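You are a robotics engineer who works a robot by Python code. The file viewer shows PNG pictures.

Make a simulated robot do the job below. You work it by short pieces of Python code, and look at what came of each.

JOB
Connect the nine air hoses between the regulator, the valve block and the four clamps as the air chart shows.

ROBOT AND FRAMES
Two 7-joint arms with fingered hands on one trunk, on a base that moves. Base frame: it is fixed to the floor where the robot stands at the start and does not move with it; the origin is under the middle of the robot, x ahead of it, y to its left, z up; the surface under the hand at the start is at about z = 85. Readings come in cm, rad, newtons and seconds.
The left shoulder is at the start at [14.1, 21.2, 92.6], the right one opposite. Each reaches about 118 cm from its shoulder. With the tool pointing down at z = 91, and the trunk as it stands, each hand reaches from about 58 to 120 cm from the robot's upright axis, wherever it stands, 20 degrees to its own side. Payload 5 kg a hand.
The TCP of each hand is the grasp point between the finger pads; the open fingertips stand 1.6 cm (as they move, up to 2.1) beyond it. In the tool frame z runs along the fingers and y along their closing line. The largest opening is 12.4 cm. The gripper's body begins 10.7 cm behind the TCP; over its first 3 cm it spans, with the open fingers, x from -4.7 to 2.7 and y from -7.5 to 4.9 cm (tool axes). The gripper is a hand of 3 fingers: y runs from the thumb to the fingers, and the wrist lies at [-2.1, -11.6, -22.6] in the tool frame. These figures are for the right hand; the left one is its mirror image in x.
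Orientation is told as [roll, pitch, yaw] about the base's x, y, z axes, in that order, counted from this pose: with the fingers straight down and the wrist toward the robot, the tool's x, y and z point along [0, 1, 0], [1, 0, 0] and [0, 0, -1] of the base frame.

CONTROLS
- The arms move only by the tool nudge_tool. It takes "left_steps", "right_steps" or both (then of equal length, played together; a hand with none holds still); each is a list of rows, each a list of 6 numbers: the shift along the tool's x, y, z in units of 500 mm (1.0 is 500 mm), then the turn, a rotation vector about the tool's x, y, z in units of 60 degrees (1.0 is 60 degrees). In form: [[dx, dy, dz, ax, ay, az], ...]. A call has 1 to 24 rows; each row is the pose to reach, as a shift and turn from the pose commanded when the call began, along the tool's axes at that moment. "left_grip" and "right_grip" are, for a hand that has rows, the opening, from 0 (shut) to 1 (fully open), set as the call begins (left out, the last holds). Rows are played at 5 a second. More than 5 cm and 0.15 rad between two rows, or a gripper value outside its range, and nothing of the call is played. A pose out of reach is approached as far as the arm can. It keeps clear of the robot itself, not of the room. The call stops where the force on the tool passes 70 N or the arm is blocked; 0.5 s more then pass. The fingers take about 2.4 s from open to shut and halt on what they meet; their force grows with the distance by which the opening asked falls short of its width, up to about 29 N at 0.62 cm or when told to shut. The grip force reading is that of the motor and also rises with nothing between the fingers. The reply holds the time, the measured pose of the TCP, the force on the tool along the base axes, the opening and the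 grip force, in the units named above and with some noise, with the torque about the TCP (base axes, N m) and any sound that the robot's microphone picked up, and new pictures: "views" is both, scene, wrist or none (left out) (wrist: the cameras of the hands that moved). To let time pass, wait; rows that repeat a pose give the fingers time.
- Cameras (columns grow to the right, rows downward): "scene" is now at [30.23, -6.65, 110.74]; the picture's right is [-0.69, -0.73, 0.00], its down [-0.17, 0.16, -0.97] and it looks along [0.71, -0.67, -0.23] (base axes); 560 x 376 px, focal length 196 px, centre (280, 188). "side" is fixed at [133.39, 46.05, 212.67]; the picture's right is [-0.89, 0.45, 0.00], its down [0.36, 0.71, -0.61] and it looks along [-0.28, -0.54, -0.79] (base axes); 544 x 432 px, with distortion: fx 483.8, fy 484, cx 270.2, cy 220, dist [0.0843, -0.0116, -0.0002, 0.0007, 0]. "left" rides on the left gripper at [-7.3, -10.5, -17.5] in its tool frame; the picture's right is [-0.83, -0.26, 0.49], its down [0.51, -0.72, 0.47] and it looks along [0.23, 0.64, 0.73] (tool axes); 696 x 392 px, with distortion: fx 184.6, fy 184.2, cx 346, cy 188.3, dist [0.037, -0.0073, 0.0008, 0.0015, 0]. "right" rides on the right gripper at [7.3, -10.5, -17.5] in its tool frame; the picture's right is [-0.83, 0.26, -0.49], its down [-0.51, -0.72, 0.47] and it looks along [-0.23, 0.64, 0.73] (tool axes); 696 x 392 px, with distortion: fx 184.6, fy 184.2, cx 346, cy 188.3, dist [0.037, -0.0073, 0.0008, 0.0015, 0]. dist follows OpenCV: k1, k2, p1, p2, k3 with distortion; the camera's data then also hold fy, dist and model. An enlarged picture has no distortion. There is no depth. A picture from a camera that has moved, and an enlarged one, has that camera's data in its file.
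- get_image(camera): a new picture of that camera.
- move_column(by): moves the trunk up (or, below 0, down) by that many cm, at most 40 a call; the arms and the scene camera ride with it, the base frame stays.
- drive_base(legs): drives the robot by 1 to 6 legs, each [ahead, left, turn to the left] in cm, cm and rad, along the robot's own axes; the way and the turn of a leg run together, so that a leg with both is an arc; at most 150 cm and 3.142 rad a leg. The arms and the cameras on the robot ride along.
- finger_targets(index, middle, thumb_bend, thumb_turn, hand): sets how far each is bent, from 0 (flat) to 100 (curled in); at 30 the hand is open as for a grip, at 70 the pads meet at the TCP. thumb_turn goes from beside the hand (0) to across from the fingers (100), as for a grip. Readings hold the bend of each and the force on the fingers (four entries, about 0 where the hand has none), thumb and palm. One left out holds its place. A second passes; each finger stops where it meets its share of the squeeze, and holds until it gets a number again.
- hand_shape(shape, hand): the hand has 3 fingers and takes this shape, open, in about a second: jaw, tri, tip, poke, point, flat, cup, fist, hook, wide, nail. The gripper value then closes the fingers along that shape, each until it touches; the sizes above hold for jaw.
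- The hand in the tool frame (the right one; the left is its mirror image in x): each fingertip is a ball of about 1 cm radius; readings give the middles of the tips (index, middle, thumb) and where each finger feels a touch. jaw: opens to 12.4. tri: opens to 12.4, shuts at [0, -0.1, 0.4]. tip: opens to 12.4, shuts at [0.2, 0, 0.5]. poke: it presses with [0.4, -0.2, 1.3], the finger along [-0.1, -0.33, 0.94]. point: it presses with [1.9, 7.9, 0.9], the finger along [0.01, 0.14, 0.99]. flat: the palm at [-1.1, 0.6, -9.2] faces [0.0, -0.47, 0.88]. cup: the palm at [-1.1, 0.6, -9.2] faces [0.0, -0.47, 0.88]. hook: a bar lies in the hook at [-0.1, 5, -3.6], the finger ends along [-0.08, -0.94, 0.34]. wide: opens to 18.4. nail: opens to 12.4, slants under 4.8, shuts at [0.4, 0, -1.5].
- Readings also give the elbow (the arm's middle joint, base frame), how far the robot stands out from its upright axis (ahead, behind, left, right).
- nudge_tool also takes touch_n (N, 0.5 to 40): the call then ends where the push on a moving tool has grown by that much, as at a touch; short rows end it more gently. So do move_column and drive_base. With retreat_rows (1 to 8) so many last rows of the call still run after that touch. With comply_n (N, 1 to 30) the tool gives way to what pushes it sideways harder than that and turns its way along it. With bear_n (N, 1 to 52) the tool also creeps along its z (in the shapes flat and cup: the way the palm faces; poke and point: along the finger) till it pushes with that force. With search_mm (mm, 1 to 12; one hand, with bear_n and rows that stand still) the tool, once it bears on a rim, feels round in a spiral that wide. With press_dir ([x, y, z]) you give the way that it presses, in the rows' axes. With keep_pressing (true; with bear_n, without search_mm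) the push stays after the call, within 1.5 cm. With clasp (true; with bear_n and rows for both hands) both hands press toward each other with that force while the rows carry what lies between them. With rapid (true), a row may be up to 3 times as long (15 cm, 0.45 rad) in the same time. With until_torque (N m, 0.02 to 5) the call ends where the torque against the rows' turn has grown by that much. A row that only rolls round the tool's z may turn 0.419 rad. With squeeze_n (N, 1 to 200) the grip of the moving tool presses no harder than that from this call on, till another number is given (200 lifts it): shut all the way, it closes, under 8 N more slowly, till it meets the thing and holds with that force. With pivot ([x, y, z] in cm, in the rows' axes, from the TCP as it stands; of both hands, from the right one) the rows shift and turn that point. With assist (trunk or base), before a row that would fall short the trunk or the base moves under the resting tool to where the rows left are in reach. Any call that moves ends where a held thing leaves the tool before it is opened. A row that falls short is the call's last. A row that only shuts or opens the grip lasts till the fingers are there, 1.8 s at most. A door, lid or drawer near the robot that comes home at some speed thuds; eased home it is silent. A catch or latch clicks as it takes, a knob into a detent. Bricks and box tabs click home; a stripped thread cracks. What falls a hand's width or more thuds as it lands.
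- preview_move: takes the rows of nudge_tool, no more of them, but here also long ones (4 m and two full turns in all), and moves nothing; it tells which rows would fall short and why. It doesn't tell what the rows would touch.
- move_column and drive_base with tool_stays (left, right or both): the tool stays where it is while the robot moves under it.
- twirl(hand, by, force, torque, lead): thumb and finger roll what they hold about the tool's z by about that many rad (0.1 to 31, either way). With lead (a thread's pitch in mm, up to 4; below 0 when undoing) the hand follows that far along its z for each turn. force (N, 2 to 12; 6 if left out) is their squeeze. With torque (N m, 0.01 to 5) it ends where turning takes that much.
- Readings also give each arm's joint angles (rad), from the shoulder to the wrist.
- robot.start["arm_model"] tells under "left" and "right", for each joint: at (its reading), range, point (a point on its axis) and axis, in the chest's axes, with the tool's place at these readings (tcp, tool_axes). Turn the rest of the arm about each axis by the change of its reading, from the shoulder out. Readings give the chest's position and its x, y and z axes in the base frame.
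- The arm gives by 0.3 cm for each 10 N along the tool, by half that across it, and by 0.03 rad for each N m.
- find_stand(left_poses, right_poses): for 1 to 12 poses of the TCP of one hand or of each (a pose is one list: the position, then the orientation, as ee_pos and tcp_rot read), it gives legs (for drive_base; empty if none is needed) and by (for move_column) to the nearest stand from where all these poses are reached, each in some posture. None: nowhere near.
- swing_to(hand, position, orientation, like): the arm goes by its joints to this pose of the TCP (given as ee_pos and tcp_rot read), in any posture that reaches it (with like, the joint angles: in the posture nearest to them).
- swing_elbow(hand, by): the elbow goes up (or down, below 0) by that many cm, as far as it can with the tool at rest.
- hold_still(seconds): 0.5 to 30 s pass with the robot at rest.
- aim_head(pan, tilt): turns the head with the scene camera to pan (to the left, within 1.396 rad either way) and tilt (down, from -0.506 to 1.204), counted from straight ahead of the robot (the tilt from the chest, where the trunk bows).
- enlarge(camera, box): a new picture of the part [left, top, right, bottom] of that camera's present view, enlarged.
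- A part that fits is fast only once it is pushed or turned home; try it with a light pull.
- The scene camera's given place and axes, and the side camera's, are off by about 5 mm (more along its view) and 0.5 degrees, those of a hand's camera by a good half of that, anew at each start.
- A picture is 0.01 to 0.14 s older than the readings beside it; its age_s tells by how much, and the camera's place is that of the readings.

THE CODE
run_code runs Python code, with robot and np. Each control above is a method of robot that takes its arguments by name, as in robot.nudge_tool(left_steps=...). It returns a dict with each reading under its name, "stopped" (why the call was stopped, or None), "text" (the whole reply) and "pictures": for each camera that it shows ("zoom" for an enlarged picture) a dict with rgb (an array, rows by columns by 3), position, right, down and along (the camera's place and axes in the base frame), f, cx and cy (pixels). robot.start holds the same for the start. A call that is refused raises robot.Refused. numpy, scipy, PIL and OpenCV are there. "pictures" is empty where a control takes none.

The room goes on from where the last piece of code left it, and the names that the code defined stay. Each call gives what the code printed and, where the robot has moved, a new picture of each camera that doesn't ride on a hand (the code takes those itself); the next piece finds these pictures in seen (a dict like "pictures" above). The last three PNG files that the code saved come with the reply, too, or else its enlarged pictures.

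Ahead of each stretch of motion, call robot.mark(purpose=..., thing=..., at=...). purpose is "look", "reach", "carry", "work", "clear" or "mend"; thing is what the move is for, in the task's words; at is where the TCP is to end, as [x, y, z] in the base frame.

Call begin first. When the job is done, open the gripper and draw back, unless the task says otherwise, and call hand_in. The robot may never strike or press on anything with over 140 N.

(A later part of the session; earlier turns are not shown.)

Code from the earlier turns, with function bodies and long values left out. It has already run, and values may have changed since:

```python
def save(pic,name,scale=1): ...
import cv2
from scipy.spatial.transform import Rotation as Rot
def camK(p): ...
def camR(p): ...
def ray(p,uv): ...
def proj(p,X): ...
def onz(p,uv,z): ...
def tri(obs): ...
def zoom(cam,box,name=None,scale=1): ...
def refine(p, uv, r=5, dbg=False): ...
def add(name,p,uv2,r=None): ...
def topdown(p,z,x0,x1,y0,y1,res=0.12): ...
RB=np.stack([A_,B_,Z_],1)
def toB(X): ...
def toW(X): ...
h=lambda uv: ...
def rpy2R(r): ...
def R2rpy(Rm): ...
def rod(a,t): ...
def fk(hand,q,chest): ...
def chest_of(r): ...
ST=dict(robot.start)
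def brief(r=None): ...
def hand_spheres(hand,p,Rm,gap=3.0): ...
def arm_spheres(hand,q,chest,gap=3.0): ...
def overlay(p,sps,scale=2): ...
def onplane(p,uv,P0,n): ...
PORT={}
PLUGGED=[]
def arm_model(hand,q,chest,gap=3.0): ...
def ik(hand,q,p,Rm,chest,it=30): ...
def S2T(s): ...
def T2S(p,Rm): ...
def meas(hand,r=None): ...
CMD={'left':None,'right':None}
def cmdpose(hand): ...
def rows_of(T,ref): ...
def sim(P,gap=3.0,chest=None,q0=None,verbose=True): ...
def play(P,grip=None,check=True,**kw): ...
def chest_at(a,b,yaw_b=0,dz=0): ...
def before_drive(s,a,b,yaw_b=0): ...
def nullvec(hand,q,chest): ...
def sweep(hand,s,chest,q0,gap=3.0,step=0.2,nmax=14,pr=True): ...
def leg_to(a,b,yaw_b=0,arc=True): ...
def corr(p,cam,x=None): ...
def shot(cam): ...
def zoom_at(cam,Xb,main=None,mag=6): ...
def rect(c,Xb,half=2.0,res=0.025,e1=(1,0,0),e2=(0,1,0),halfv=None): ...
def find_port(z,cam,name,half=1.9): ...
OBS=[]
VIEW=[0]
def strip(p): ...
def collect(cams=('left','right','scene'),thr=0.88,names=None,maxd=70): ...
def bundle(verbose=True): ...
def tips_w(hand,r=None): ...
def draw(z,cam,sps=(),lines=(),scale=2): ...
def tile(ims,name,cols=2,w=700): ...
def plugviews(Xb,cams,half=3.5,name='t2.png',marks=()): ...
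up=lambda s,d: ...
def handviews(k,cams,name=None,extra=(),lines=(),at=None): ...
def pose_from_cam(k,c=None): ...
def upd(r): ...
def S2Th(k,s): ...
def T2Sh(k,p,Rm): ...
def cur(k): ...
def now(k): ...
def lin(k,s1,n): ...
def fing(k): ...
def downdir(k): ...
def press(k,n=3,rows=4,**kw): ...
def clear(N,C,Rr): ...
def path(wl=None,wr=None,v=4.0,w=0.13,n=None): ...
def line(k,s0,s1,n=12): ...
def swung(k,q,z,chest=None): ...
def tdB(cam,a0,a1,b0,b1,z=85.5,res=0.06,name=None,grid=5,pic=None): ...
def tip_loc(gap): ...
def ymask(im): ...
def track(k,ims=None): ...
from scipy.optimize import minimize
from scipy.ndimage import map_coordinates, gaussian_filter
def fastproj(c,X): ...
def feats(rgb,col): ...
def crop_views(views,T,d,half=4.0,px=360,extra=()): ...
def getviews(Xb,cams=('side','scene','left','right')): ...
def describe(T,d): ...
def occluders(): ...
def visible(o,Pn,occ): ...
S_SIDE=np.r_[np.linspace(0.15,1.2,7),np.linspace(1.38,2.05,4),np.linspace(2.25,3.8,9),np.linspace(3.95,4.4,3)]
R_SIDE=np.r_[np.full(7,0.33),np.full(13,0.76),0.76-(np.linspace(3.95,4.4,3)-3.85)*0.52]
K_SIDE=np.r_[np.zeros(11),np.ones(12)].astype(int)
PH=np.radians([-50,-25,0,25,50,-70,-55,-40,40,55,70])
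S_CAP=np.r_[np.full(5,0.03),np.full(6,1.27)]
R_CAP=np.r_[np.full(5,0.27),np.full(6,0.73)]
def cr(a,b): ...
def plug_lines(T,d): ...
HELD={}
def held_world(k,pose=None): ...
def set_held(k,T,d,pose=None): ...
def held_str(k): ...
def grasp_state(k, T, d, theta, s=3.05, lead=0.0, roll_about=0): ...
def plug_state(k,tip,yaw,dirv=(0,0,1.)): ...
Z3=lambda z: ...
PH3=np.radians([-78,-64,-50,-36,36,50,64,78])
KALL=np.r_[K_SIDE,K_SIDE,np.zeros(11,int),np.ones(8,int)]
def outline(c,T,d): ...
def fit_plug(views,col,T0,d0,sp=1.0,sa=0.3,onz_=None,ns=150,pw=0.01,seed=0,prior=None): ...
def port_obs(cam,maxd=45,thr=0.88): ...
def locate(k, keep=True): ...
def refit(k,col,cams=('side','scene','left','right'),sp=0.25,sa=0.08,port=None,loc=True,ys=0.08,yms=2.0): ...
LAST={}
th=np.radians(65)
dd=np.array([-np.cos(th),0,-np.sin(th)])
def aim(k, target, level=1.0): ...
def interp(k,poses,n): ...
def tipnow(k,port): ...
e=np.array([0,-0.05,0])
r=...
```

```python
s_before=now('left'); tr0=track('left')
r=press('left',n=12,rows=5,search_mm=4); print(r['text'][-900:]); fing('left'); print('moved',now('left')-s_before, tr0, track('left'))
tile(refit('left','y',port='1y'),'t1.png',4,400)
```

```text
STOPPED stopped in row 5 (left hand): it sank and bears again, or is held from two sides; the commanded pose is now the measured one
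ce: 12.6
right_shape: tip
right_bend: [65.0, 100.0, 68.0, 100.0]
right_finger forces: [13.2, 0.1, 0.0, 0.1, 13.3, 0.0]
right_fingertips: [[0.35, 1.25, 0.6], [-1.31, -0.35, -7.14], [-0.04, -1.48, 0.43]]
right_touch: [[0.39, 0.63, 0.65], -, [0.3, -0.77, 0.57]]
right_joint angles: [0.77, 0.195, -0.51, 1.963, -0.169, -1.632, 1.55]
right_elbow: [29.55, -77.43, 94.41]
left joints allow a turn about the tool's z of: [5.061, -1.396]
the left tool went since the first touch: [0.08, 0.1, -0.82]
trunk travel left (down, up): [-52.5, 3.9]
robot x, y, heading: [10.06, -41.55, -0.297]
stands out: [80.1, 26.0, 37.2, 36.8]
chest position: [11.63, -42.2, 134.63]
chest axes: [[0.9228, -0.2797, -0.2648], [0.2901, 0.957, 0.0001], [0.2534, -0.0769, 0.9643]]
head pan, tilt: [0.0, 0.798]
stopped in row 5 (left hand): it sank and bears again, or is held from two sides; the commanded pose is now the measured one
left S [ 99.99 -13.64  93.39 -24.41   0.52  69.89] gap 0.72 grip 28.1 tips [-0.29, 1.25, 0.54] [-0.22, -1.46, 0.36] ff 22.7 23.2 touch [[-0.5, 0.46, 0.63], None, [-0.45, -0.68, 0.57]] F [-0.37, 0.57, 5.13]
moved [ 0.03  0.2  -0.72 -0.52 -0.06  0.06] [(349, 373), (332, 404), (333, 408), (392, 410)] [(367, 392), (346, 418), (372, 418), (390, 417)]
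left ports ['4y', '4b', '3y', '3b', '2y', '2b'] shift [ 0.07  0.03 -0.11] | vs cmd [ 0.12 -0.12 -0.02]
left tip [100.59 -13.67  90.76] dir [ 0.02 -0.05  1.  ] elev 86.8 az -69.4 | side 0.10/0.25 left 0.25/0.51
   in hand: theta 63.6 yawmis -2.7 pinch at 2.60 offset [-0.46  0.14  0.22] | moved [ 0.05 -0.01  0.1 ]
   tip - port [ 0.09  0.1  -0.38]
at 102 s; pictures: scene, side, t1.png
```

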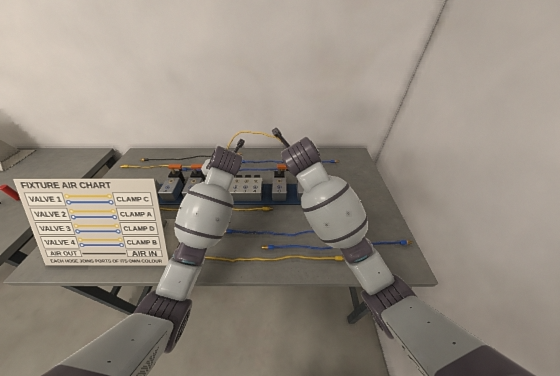

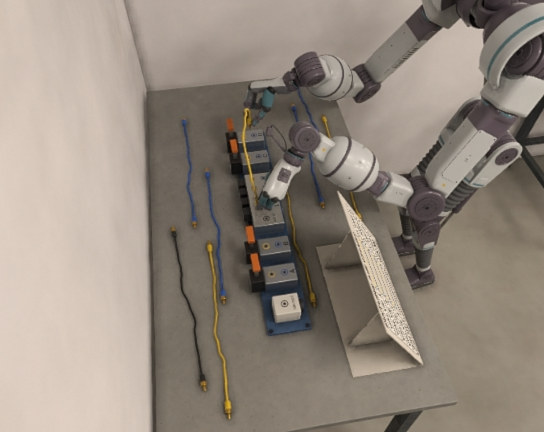

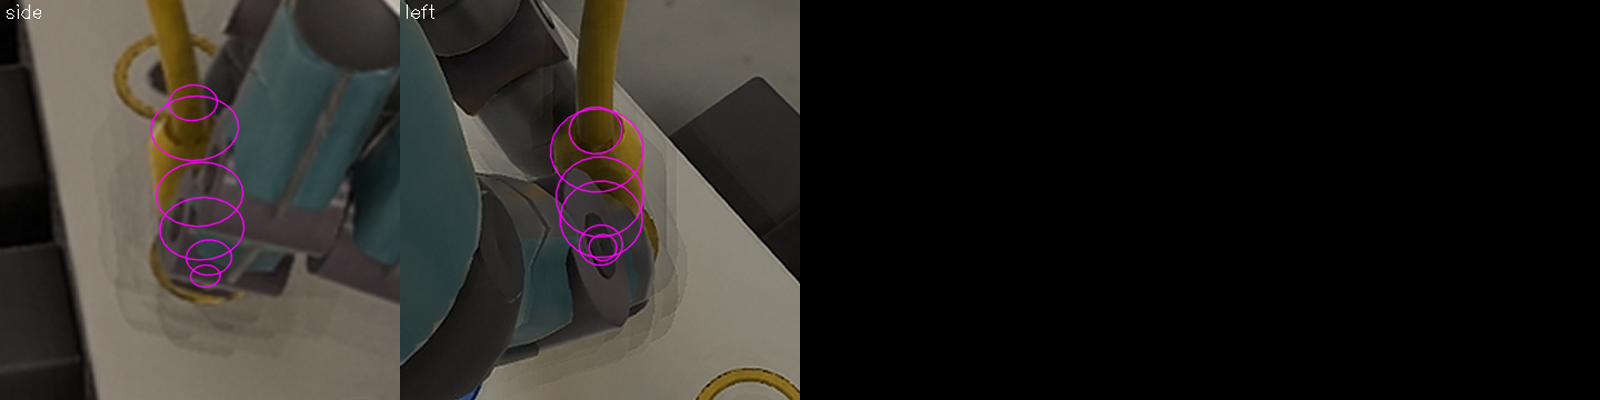

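```python
print([k for k in r.keys()]); print(r['text'][:700])
ims=[]
for cam,z in getviews(PORT['1y']+Z3(1.5)):
    T=PORT['1y']+Z3(-0.82); d=np.array([0,0,1.])
    c=crop_views([(cam,z)],T,d,half=3.2,px=500); ims+=c
    ims.append(crop_views([(cam,z)],T,d,half=3.2,px=500,)[0])
def rawcrop(cam,z,Xb,half=3.2,px=500,gain=1.0):
    c=corr(z,cam); X=toW(Xb); uv=proj(c,X)[0]; pxcm=c['f']/((X-c['position'])@c['along']); sc=px/(2*half*pxcm)
    M=np.array([[sc,0,px/2-sc*uv[0]+0.5*sc-0.5],[0,sc,px/2-sc*uv[1]+0.5*sc-0.5]])
    return np.clip(cv2.warpAffine(np.asarray(z['rgb']).astype(np.uint8),M,(px,px),flags=cv2.INTER_CUBIC)*gain,0,255).astype(np.uint8)
vs=[v for v in getviews(PORT['1y']+Z3(1.5)) if v[0]!='scene']
tile([rawcrop(c,z,T+2*d,gain=1.5) for c,z in vs]+crop_views(vs,T,d,half=3.2,px=500),'t1.png',len(vs),500)
```

```text
['stopped', 'text', 'time', 'left_ee_pos', 'left_tcp_rot', 'left_wrist_force', 'left_mean force', 'left_torque', 'left_finger_gap', 'left_grip_force', 'left_shape', 'left_bend', 'left_finger forces', 'left_fingertips', 'left_touch', 'left_joint angles', 'left_elbow', 'right_ee_pos', 'right_tcp_rot', 'right_wrist_force', 'right_mean force', 'right_torque', 'right_finger_gap', 'right_grip_force', 'right_shape', 'right_bend', 'right_finger forces', 'right_fingertips', 'right_touch', 'right_joint angles', 'right_elbow', "left joints allow a turn about the tool's z of", 'the left tool went since the first touch', 'trunk travel left (down, up)', 'robot x, y, heading', 'stands out', 'chest position', 'chest axes', 'head pan, tilt', 'stopped in row 5 (left hand)', 'pictures']
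time: 101.8
left_ee_pos: [91.38, -42.09, 93.78]
left_tcp_rot: [-0.426, 0.009, 0.922]
left_wrist_force: [-2.4, 0.5, 2.5]
left_mean force: [-0.37, 0.57, 5.13]
left_torque: [-0.01, -0.01, -0.03]
left_finger_gap: 0.72
left_grip_force: 28.1
left_shape: tip
left_bend: [68.0, 100.0, 68.0, 100.0]
left_finger forces: [22.7, 0.0, 0.0, 0.1, 23.2, 0.1]
left_fingertips: [[-0.29, 1.25, 0.54], [1.21, -0.17, -7.1], [-0.22, -1.46, 0.36]]
left_touch: [[-0.5, 0.46, 0.63], -, [-0.45, -0.68, 0.57]]
left_joint angles: [0.703, 0.199, -0.284, 1.782, -0.305, -1.691, 1.506]
left_elbow: [44.02, -20.87, 92.74]
right_ee_pos: [81.33, -68.88, 103.34]
right_tcp_rot: [0.635, -0.021, -1.174]
right_wrist_force: [0.4, -0.8, -0
at 102 s; pictures: t1.png
```

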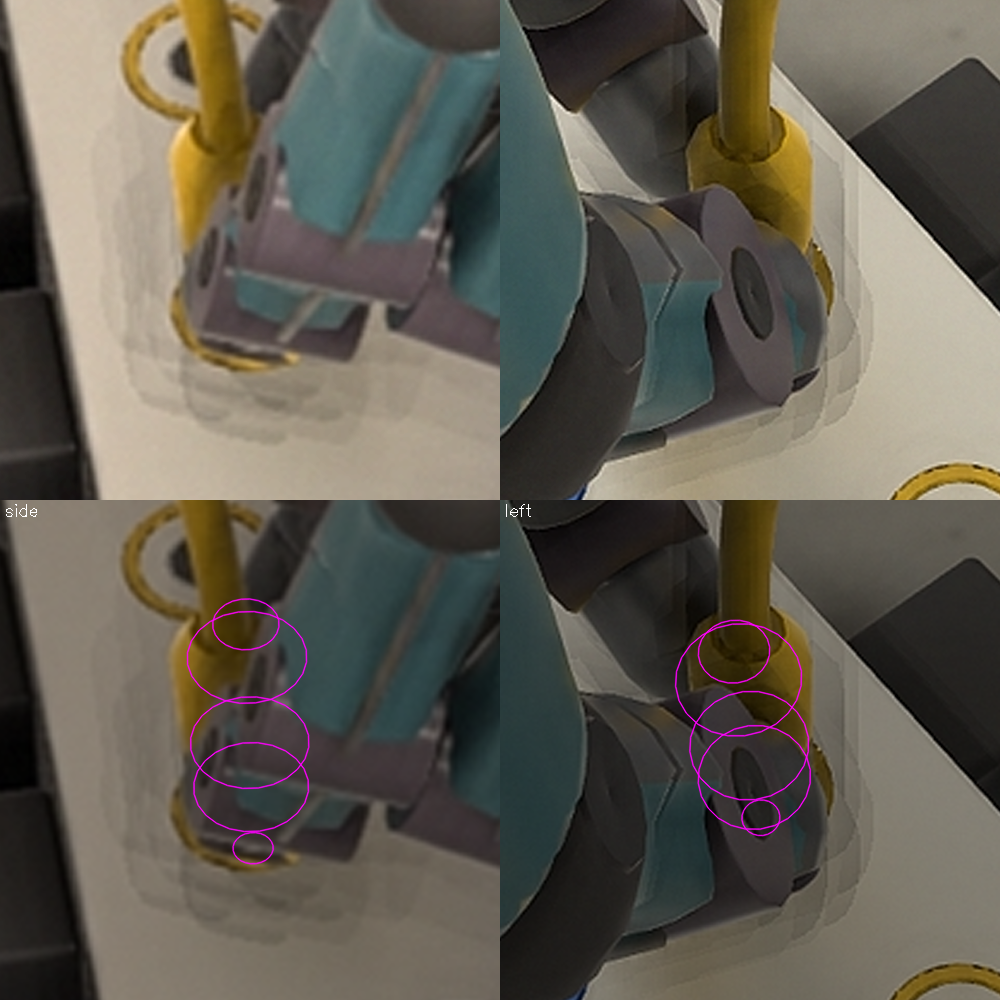

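```python
def extra_text(r):
    known=('time','left_','right_','trunk','robot x','stands','chest','head','left joints','right joints')
    return ' | '.join(l for l in r['text'].split('\n') if not l.startswith(known))
s0=now('left'); s1=cur('left'); s1[0]-=0.18
rows=rows_of([S2Th('left',s1)]*7,cmdpose('left'))
r=upd(robot.nudge_tool(left_steps=rows,bear_n=20,press_dir=downdir('left'))); CMD['left']=None; print(extra_text(r)); fing('left'); print('moved',now('left')-s0,track('left'))
vs=[v for v in getviews(PORT['1y']+Z3(1.5)) if v[0]!='scene']; T=PORT['1y']+Z3(-1.25)
tile([rawcrop(c,z,T+2*d,gain=1.5) for c,z in vs]+crop_views(vs,T,d,half=3.2,px=500),'t1.png',4,400)
```

```text
left S [ 99.58 -13.74  92.43 -24.52   0.34  70.  ] gap 0.85 grip 26.4 tips [-0.49, 1.1, 0.4] [-0.04, -0.26, 0.12] ff 14.2 31.4 touch [[-0.53, 0.6, 0.41], None, [0.25, -0.11, 0.75]] F [-6.54, 4.4, 12.63]
moved [-0.42 -0.1  -0.96 -0.11 -0.17  0.11] [(369, 447), (363, 441), (382, 443), (390, 450)]
at 104 s; pictures: scene, side, t1.png
```

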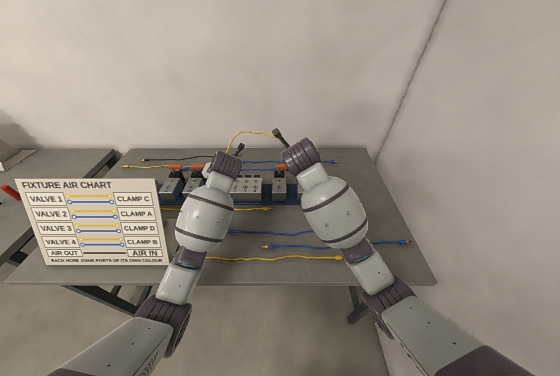

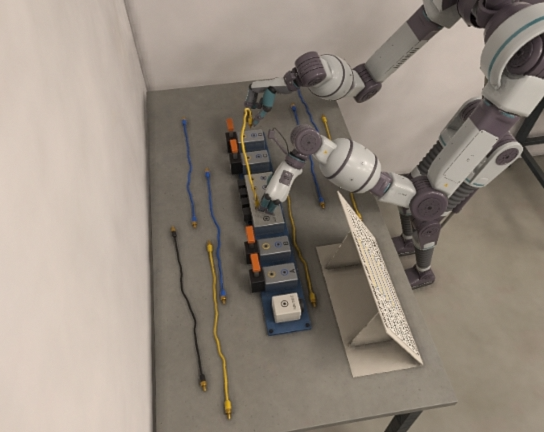

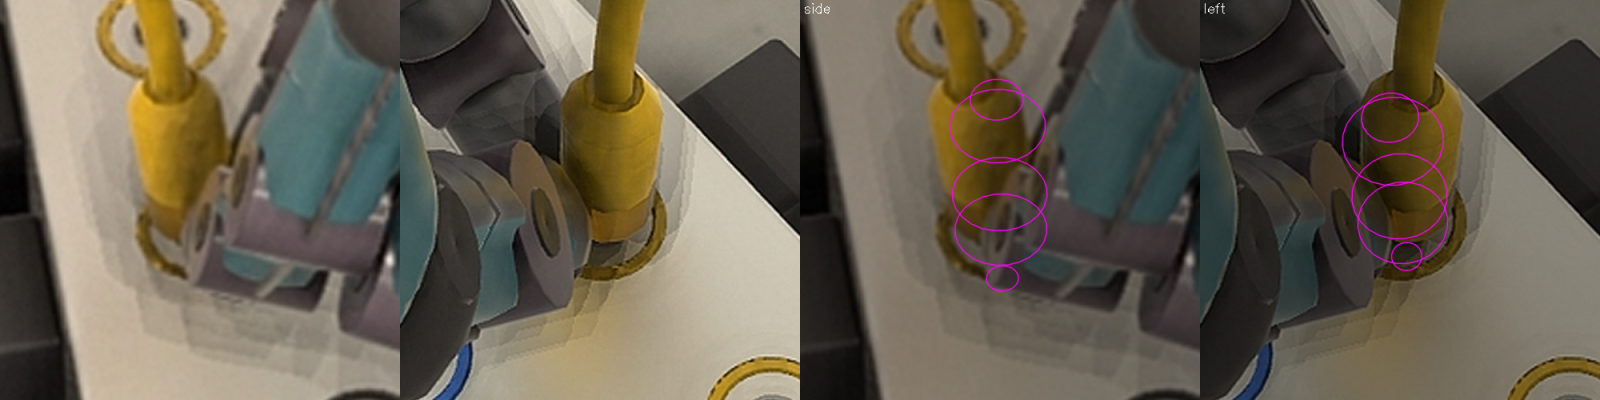

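```python
s1=cur('left'); s1[2]+=1.2; s1[0]-=0.3
robot.mark(purpose='mend',thing='yellow plug in valve 1',at=S2Th('left',s1)[0].tolist())
r=play({'left':lin('left',s1,4)},grip={'left':0.26}); print(extra_text(r)); fing('left')
pose,dx=locate('left')
vs=[v for v in getviews(PORT['1y']+Z3(1.5)) if v[0]!='scene']
for cam,z in vs:
    if cam=='left': z['position']=z['position']+dx
T,d,sc=fit_plug(vs,'y',PORT['1y']+Z3(-0.8),[0.1,0,1],sp=0.3,sa=0.1); print(describe(T,d),sc,T-PORT['1y'])
tile([rawcrop(c,z,T+2*d,gain=1.5) for c,z in vs]+crop_views(vs,T,d,half=3.2,px=500),'t1.png',4,400)
```

```text
left S [ 99.56 -13.73  92.51 -24.58   0.4   69.89] gap 3.12 grip 0.0 tips [-0.21, 2.63, 0.46] [-0.01, -2.65, 0.43] ff 0.1 0.2 touch None F [-0.5, -0.3, -0.6]
left ports ['4y', '4b', '3y', '3b', '2y', '2b'] shift [ 0.07  0.06 -0.13] | vs cmd [ 0.47 -0.06 -1.13]
tip [100.53 -13.62  90.49] dir [ 0.05 -0.05  1.  ] elev 86.0 az -47.1 side 0.17/0.51 left 0.37/0.72 [ 0.03  0.15 -0.65]
at 106 s; pictures: scene, side, t1.png
```

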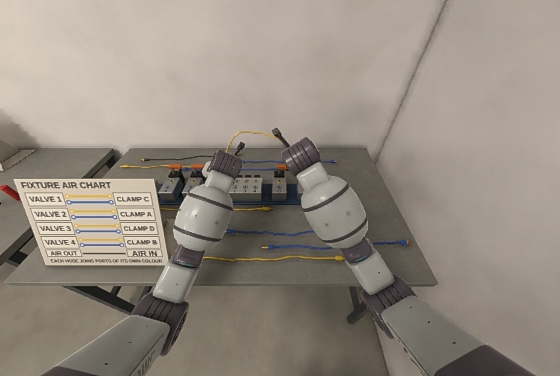

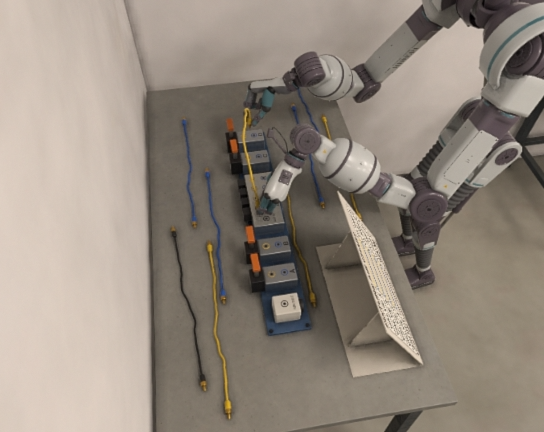

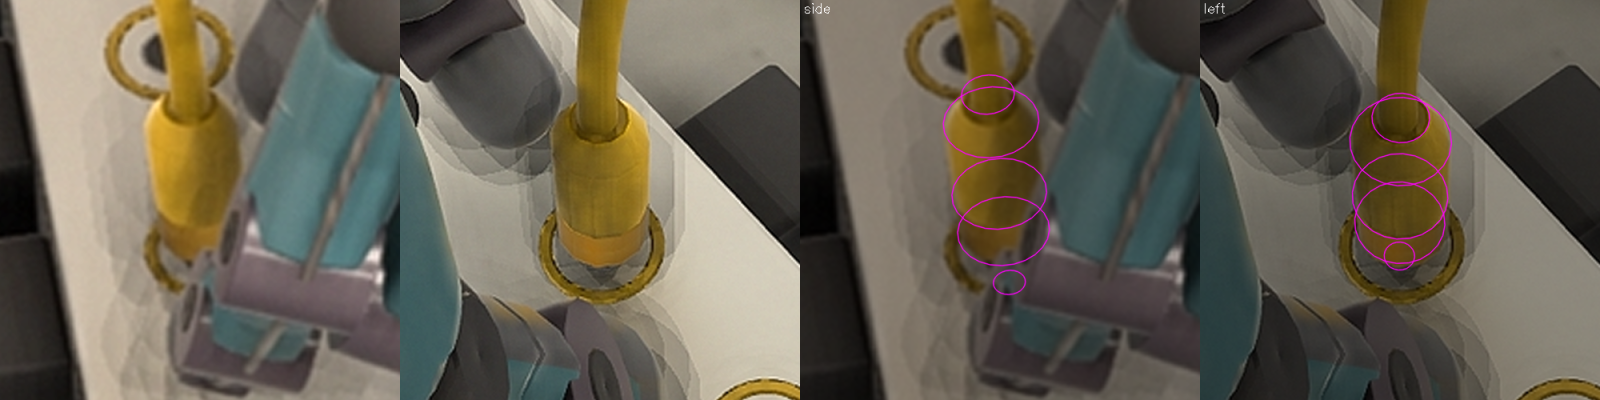

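```python
CMD['left']=None
ctr=T+4.8*d
s1=np.r_[ctr[0]-0.05,ctr[1],95.3,-12,0,70]; print(s1)
CTX={'left':-0.25,'right':0.25}
P=path([s1],None,v=1.2); sim(P,gap=3)
r=play(P,grip={'left':0.2}); fing('left')
def portfit(k,port,col,depth=0.7,cams=('side','scene','left','right'),show=True):
    pose,dx=locate(k); occ=occluders(); vv=[]; T0=PORT[port]+Z3(-depth); d0=np.array([0,0,1.])
    for cam,z in getviews(PORT[port]+Z3(1.5),cams):
        if cam==k: z['position']=z['position']+dx
        c=corr(z,cam); Pn,Nn,vis=outline(c,toW(T0),toW(d0))
        if (vis*visible(c['position'],Pn,occ)).mean()>0.1: vv.append((cam,z))
    def prior(T,d):
        q=T+d*(PORT[port][2]-0.3-T[2])/d[2]-PORT[port]; return (q[0]**2+q[1]**2)/0.06**2
    T,d,sc=fit_plug(vv,col,T0,d0,sp=0.34,sa=0.1,prior=prior); print(port,'depth %.2f lean'%(PORT[port][2]-T[2]),np.degrees(d[:2]),'|',sc)
    LAST[k]=(T,d,pose)
    return T,d,[rawcrop(c,z,T+2.3*d,gain=1.4,px=400) for c,z in vv]+crop_views(vv,T,d,half=3.2,px=400)
T,d,ims=portfit('left','1y','y'); tile(ims,'t1.png',4,400)
pose=LAST['left'][2]; print('plug rear in tool',pose[1].T@(toW(T+4.8*d)-pose[0]))
```

```text
[100.71 -13.86  95.3  -12.     0.    70.  ]
 sim left N 4 | near 1.9 ttip valve 0 | chart 6.8 fa33 3 | ikerr 0.00 lim 0.11 q [ 0.85  0.2  -0.35  1.67 -0.29 -1.89  1.4 ] elbow [53.91 -7.5  96.44]
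 arms apart 6.9 wr1 cam 3
left S [100.9  -13.72  95.32 -12.03   0.    69.94] gap 2.64 grip 0.1 tips [-0.18, 2.31, 0.43] [-0.09, -2.43, 0.39] ff 0.1 0.0 touch None F [-0.2, -0.4, -0.3]
left ports ['4y', '4b', '3y', '3b', '2y', '2b'] shift [ 0.15  0.16 -0.06] | vs cmd [ 0.19 -0.03 -0.05]
1y depth 0.92 lean [4.04 0.87] | side 0.02/0.31 left 0.25/0.37
plug rear in tool [-0.04  0.11  0.71]
at 107 s; pictures: scene, side, t1.png
```

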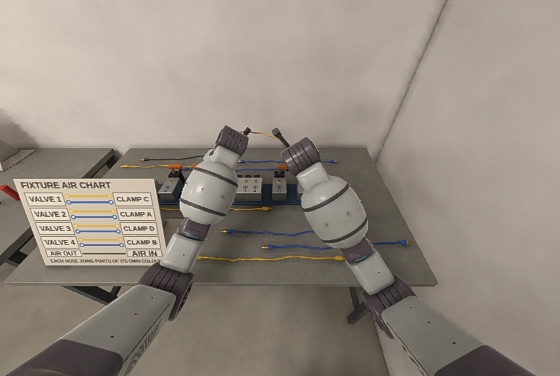

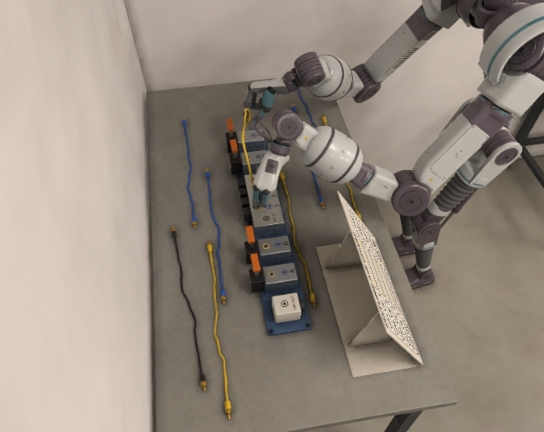

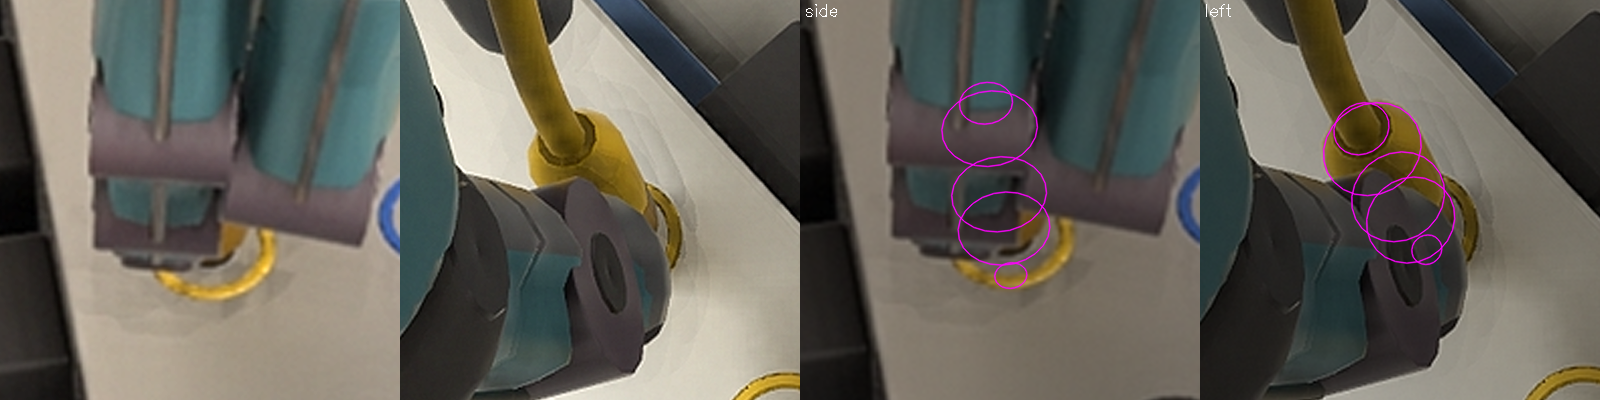

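```python
def shift_tool(k,v):
    p,Rm=cmdpose(k); return p+Rm@np.array(v,float),Rm
r=play({'left':[shift_tool('left',[0.2,0.1,0.1])]*2},grip={'left':0},squeeze_n=16); print(extra_text(r)); fing('left'); s0=now('left')
T,d,ims=portfit('left','1y','y')
r=press('left',n=15,rows=6,left_grip=0,squeeze_n=30); print(extra_text(r)); fing('left'); print('moved',now('left')-s0)
T,d,ims2=portfit('left','1y','y'); tile(ims+ims2,'t1.png',4,400)
```

```text
left S [100.47 -13.69  95.07 -12.03   0.11  69.94] gap 0.7 grip 0.1 tips [-0.27, 1.3, 0.43] [-0.02, -1.45, 0.42] ff 0.1 1.2 touch [None, None, [-0.01, -0.7, 0.85]] F [-1.2, -0.8, 0.3]
left ports ['4y', '4b', '3y', '3b', '2y', '2b', '1b'] shift [ 0.01  0.08 -0.14] | vs cmd [ 0.11 -0.05 -0.05]
1y depth 0.25 lean [ 1.79 -1.38] | side 0.05/0.37 left 0.22/0.42

left S [100.6  -13.71  94.8  -12.38   0.    69.94] gap 0.66 grip 4.8 tips [-0.29, 1.04, 0.55] [-0.02, -1.45, 0.42] ff 7.9 10.9 touch [[-0.29, 0.52, 0.77], None, [-0.06, -0.8, 0.77]] F [-0.59, -0.1, 10.97]
moved [ 0.13 -0.03 -0.28 -0.34 -0.11 -0.  ]
left ports ['4y', '4b', '3y', '3b', '2y', '2b'] shift [ 0.06  0.04 -0.01] | vs cmd [ 0.03 -0.04 -0.1 ]
1y depth 0.22 lean [ 1.48 -4.08] | side 0.05/0.40 left 0.20/0.42
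at 109 s; pictures: scene, side, t1.png
```

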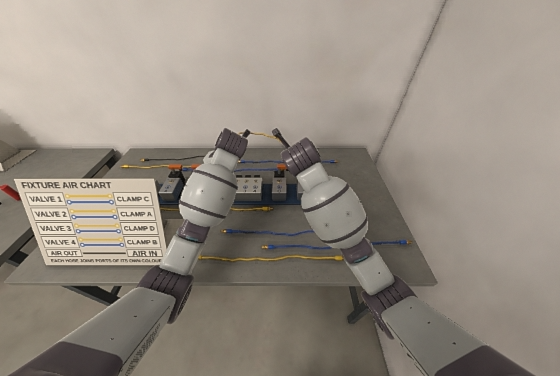

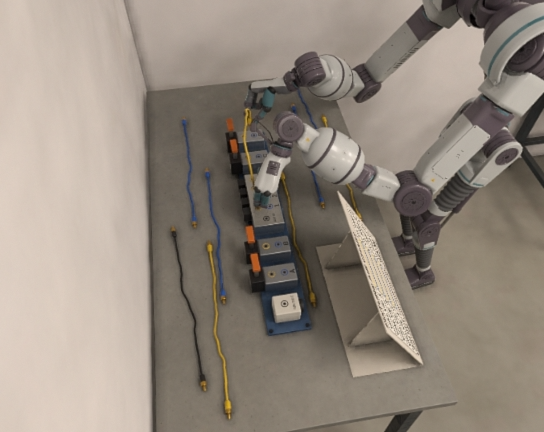

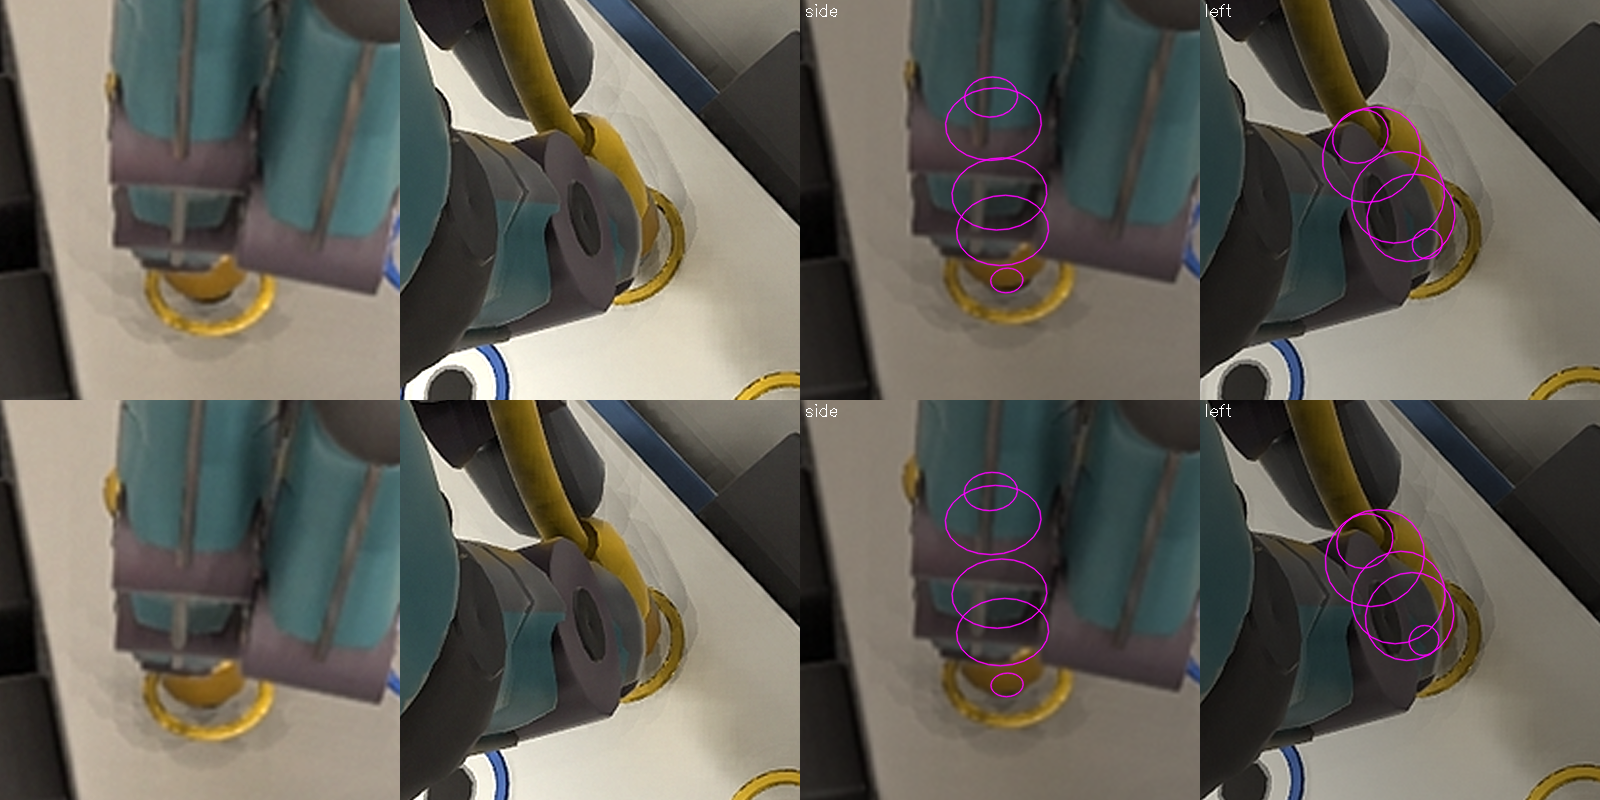

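```python
s0=now('left')
r=press('left',n=25,rows=7,left_grip=0,squeeze_n=45); print(extra_text(r)); fing('left'); print('moved',now('left')-s0)
def portlook(port,cams=('side','left','right','scene'),px=400):
    occ=occluders(); out=[]
    for cam,z in getviews(PORT[port]+Z3(1.5),cams):
        c=corr(z,cam); Pn,Nn,vis=outline(c,toW(PORT[port]+Z3(-1.2)),np.array([0,0,1.]))
        if cam in('side',) or (visible(c['position'],Pn,occ)).mean()>0.1:
            im=np.ascontiguousarray(rawcrop(cam,z,PORT[port]+Z3(1.3),half=3.0,gain=1.4,px=px)); cv2.putText(im,cam+' '+port,(4,16),0,0.55,(255,255,255),1); out.append(im)
    return out
tile(portlook('1y'),'t1.png',4,400)
```

```text
heard: snap
left S [100.44 -13.65  94.25 -12.83  -0.11  70.06] gap 0.69 grip 4.9 tips [-0.29, 1.04, 0.55] [-0.02, -1.45, 0.42] ff 12.2 15.6 touch [[-0.35, 0.48, 0.75], None, [-0.09, -0.86, 0.8]] F [-1.88, 0.27, 19.43]
moved [-0.16  0.06 -0.55 -0.46 -0.11  0.11]
at 111 s; pictures: scene, side, t1.png
```

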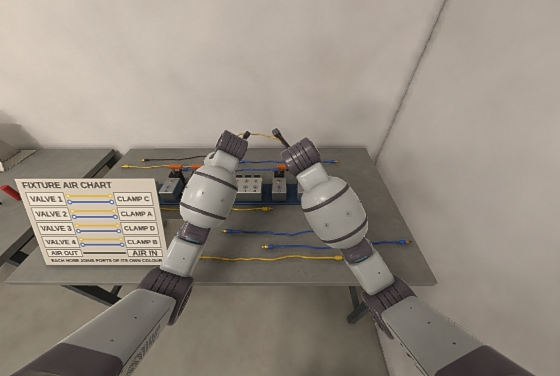

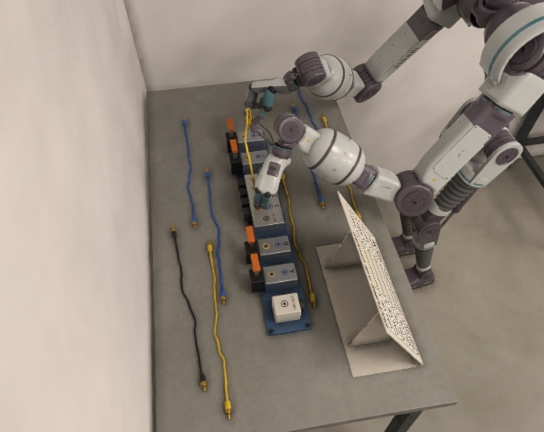

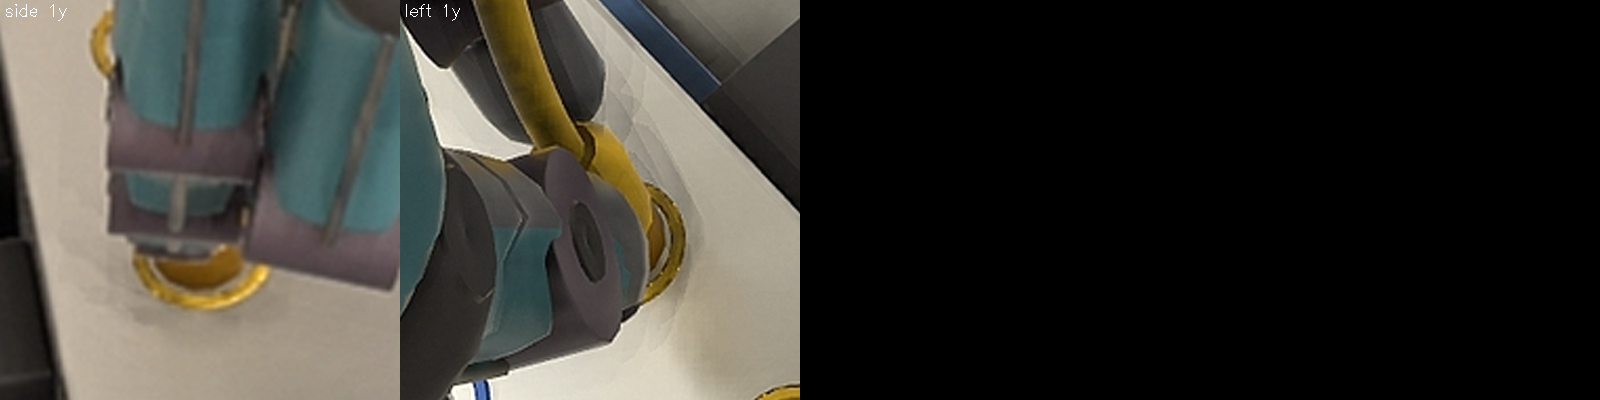

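```python
def relrows(k,dvs):
    Rm=cmdpose(k)[1]; return [np.r_[Rm.T@toW(v)/50,0,0,0].tolist() for v in dvs]
def rel(k,dvs,**kw):
    r=upd(robot.nudge_tool(**{k+'_steps':relrows(k,dvs)},**kw)); CMD[k]=None; t=extra_text(r)
    if t: print('  >',t)
    return r
robot.mark(purpose='work',thing='yellow plug in valve 1, light pull',at=ST['left_ee_pos'])
r=rel('left',[Z3(0.1),Z3(-0.1),Z3(-0.45)],left_grip=0.15); fing('left')
r=rel('left',[Z3(0)],left_grip=0,squeeze_n=8); fing('left'); s0=now('left')
r=rel('left',[Z3(z) for z in (0.1,0.2,0.3,0.3,0.3)],touch_n=7); fing('left'); print('moved',now('left')-s0)
tile(portlook('1y'),'t1.png',4,400)
```

```text
left S [100.54 -13.63  92.54 -12.15   0.17  69.94] gap 1.76 grip 0.1 tips [-0.38, 1.7, 0.56] [0.03, -2.09, 0.43] ff 0.0 0.1 touch None F [-0.5, -0.3, -0.4]
left S [100.57 -13.66  92.53 -12.15   0.17  69.94] gap 0.82 grip 8.2 tips [-0.35, 1.23, 0.5] [0.02, -1.75, 0.42] ff 6.1 7.6 touch [[-0.25, 0.54, 0.48], None, [-0.16, -1.05, 0.45]] F [-0.41, -0.58, 0.41]
left S [100.56 -13.53  92.54 -12.03   0.17  69.94] gap 0.79 grip 8.1 tips [-0.35, 1.23, 0.5] [0.02, -1.75, 0.42] ff 5.6 7.0 touch [[-0.19, 0.51, 0.5], None, [-0.2, -0.97, 0.38]] F [-1.16, -0.99, -3.34]
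moved [-0.01  0.12  0.01  0.11  0.   -0.  ]
at 115 s; pictures: scene, side, t1.png
```

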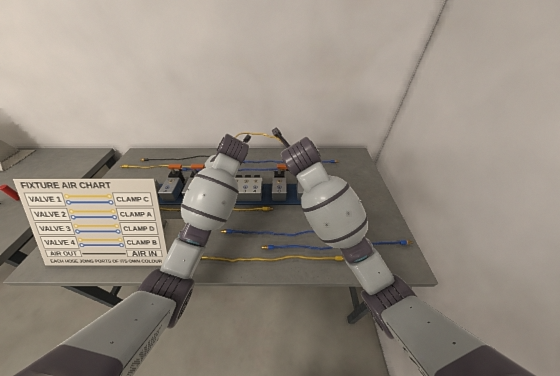

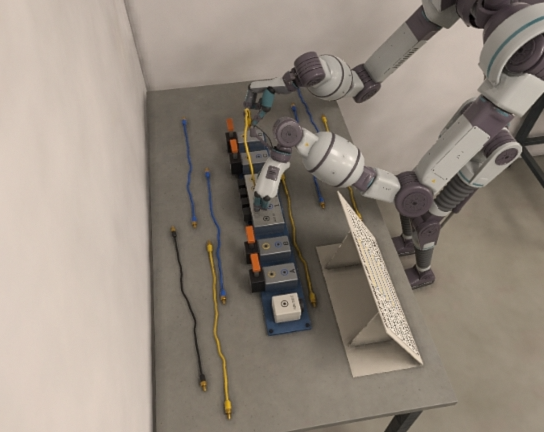

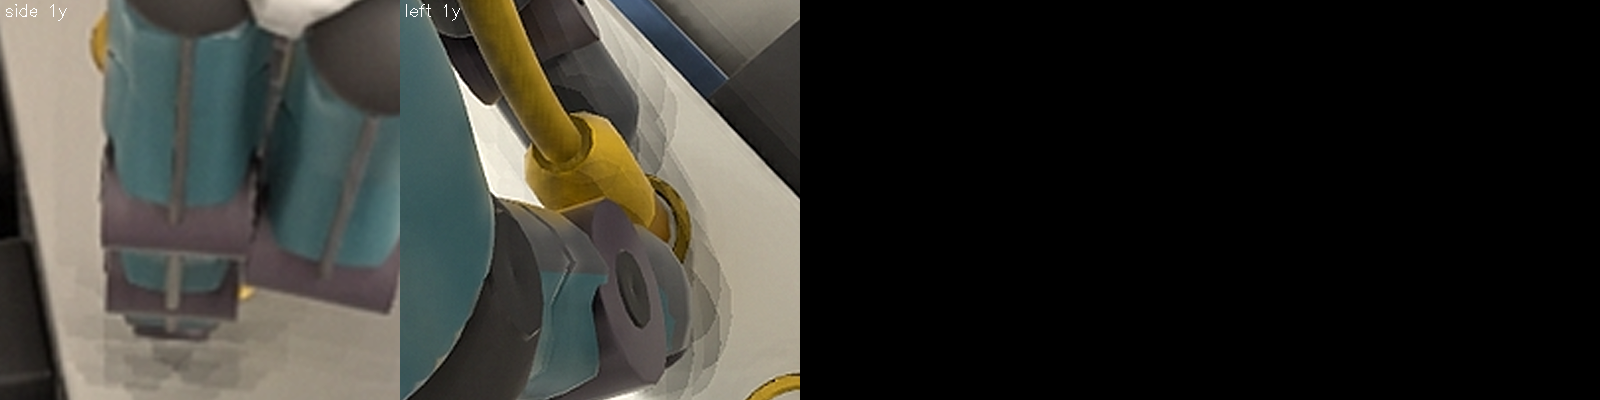

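```python
PLUGGED.append('1y'); CMD['left']=None
r=play({'left':lin('left',up(cur('left'),0.5),2)},grip={'left':0.22})
s0=cur('left'); hr_=plug_state('right',PORT['Cy']+Z3(1.0),-52)
wl=[s0+np.array([-3.2,1.2,2.0,0,0,0]),[90,-10,101,-5,-5,50],[84,-10,104,5,-10,25]]
c0=cur('right'); wr=[c0+(hr_-c0)*np.array([.25,.25,.05,.25,.25,.25]),up(hr_,3.5),hr_]
P=path(wl,wr,v=3); Q=sim(P,gap=2.6)
robot.mark(purpose='carry',thing='yellow plug to clamp C',at=S2Th('right',hr_)[0].tolist())
r=play(P); brief(); fing('right')
tile(refit('right','y',port='Cy')+portlook('1y'),'t1.png',4,400)
```

```text
sim left N 11 | near 0.4 ttip plug1y 0 | chart 5.6 fa19 4 | ikerr 0.00 lim 0.02 q [ 0.69  0.56 -0.38  2.27  0.04 -1.92  0.81] elbow [45.16  8.74 97.82]
 sim right N 11 | near 1.3 tip armC 8 | chart 29.8 cam 10 | ikerr 0.00 lim 0.37 q [ 0.75  0.13 -0.6   1.78 -0.28 -1.54  1.65] elbow [ 50.37 -61.99  93.22]
 arms apart 3.4 cam cam 5
t 119.4 stopped None base [10.06, -41.55, -0.297] chest [11.6, -42.13, 134.51] bow 15.4
  left tcpB [ 83.94 -10.   104.88] F [0.3, 0.3, 0.7] gap 2.53 grip 0.1 elbowB [45.48  8.7  97.87] q [ 0.7   0.56 -0.38  2.27  0.03 -1.93  0.81]
  right tcpB [100.16 -36.95  95.45] F [0.5, -0.6, -0.7] gap 0.31 grip 11.9 elbowB [ 53.   -66.13  95.54] q [ 0.83  0.22 -0.72  1.78 -0.19 -1.57  1.78]
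right S [100.49 -36.58  95.18  34.43  -1.78 -51.92] gap 0.31 grip 11.9 tips [0.35, 1.25, 0.6] [0.04, -1.43, 0.37] ff 13.2 13.1 touch [[0.41, 0.59, 0.76], None, [0.21, -0.78, 0.53]] F [0.5, -0.6, -0.7]
right ports ['4y', '4b', '3y', '2y'] shift [0.22 0.19 0.1 ] | vs cmd [0.38 0.34 0.14]
right tip [100.76 -36.52  92.27] dir [0.01 0.02 1.  ] elev 88.9 az 59.4 | side 0.32/0.68 left 0.02/0.25 right 0.26/0.48
   in hand: theta 54.6 yawmis 1.3 pinch at 2.95 offset [0.1  0.09 0.07] | moved [-0.01 -0.03 -0.  ]
   tip - port [0.37 0.31 1.14]
at 119 s; pictures: scene, side, t1.png
```

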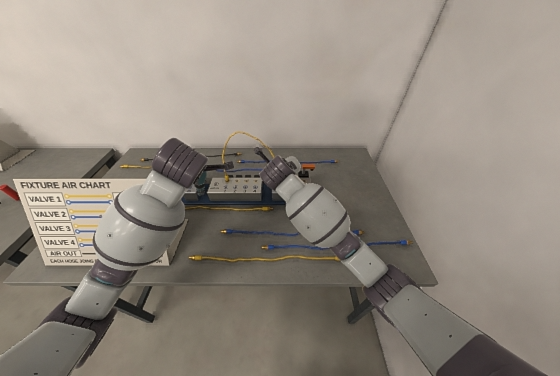

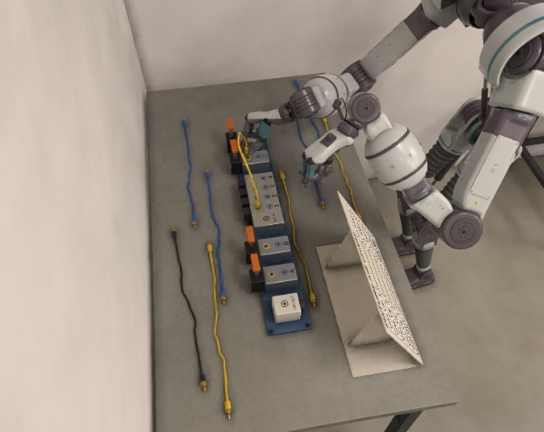

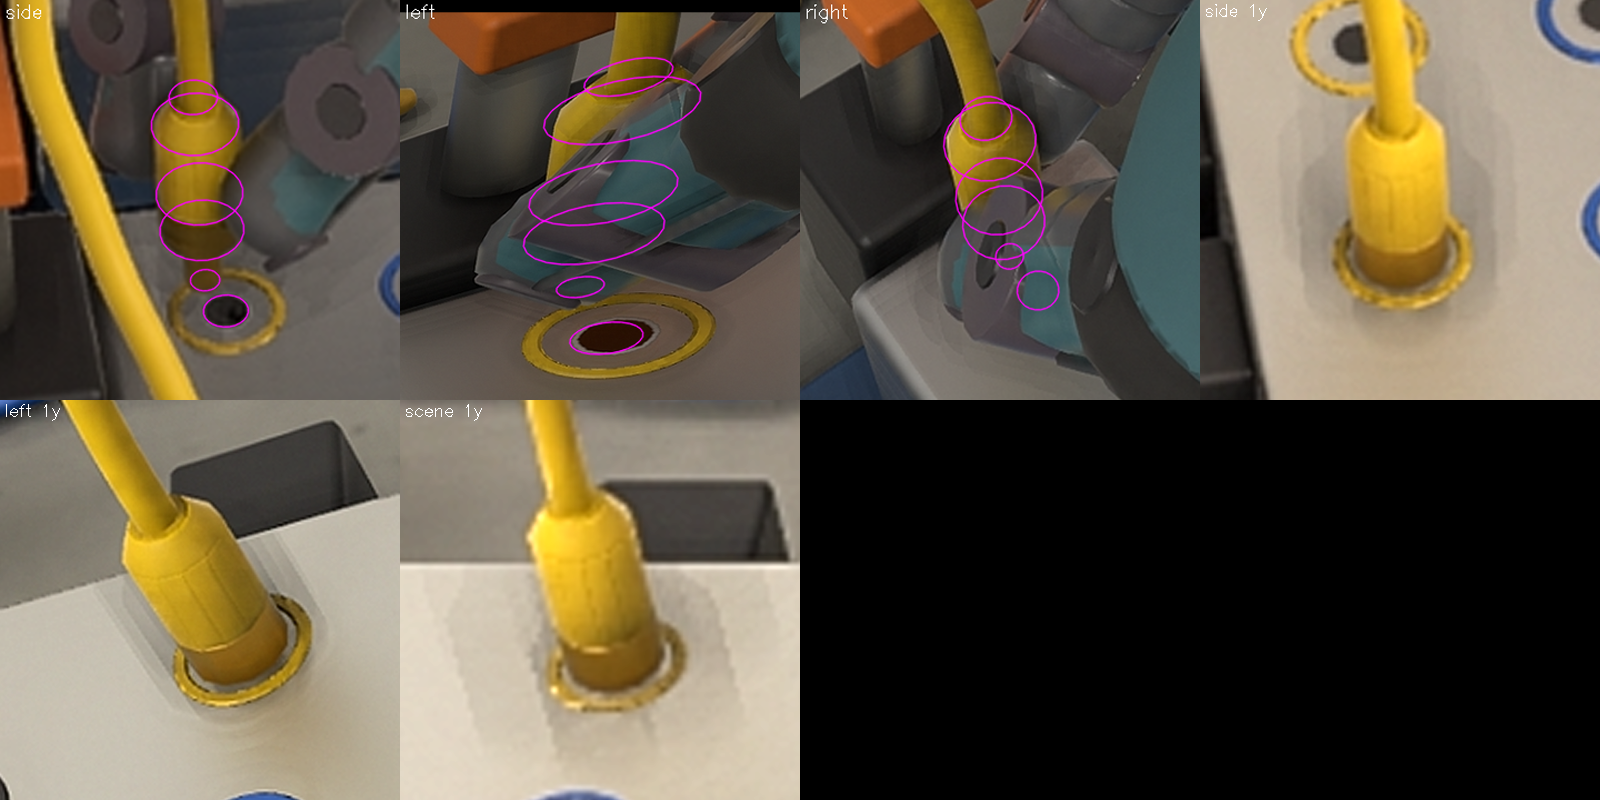

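```python
def insert(k,port,e=(0,0,0),level=1.0):
    T,d,pose=LAST[k]; h0=T[2]-PORT[port][2]; tg=PORT[port]+np.array(e,float)
    n0=max(2,int(np.ceil((h0-0.35)/1.0))+1)
    a0=aim(k,tg+Z3(max(0.35,min(0.7,h0))),level); a1=aim(k,tg+Z3(0.25),level); a2=aim(k,tg+Z3(-1.25),level)
    robot.mark(purpose='work',thing='plug into port '+port,at=a2[0].tolist())
    r=play({k:interp(k,[a0,a1,a2],[n0,2,6])},touch_n=6); fing(k)
    depth=PORT[port][2]-(T[2]+meas(k)[0][2]-pose[0][2]); print('depth by the hand %.2f'%depth,extra_text(r)[:60]); return depth
dep=insert('right','Cy',e=(-0.07,0,0))
tile(portlook('Cy'),'t1.png',4,400)
```

```text
STOPPED stopped in row 10 (right hand): the force on the tool changed by as much as was asked; the commanded pose now lies on the row's line, as far along as the tool got
right S [ 99.78 -36.96  93.56  35.52  -1.15 -52.04] gap 0.21 grip 28.2 tips [0.33, 1.12, 0.64] [-0.06, -1.46, 0.37] ff 27.0 25.8 touch [[0.29, 0.58, 0.69], None, [0.22, -0.69, 0.5]] F [3.0, -0.2, 1.2]
depth by the hand 0.54 stopped in row 10 (right hand): the force on the tool change
at 122 s; pictures: scene, side, t1.png
```

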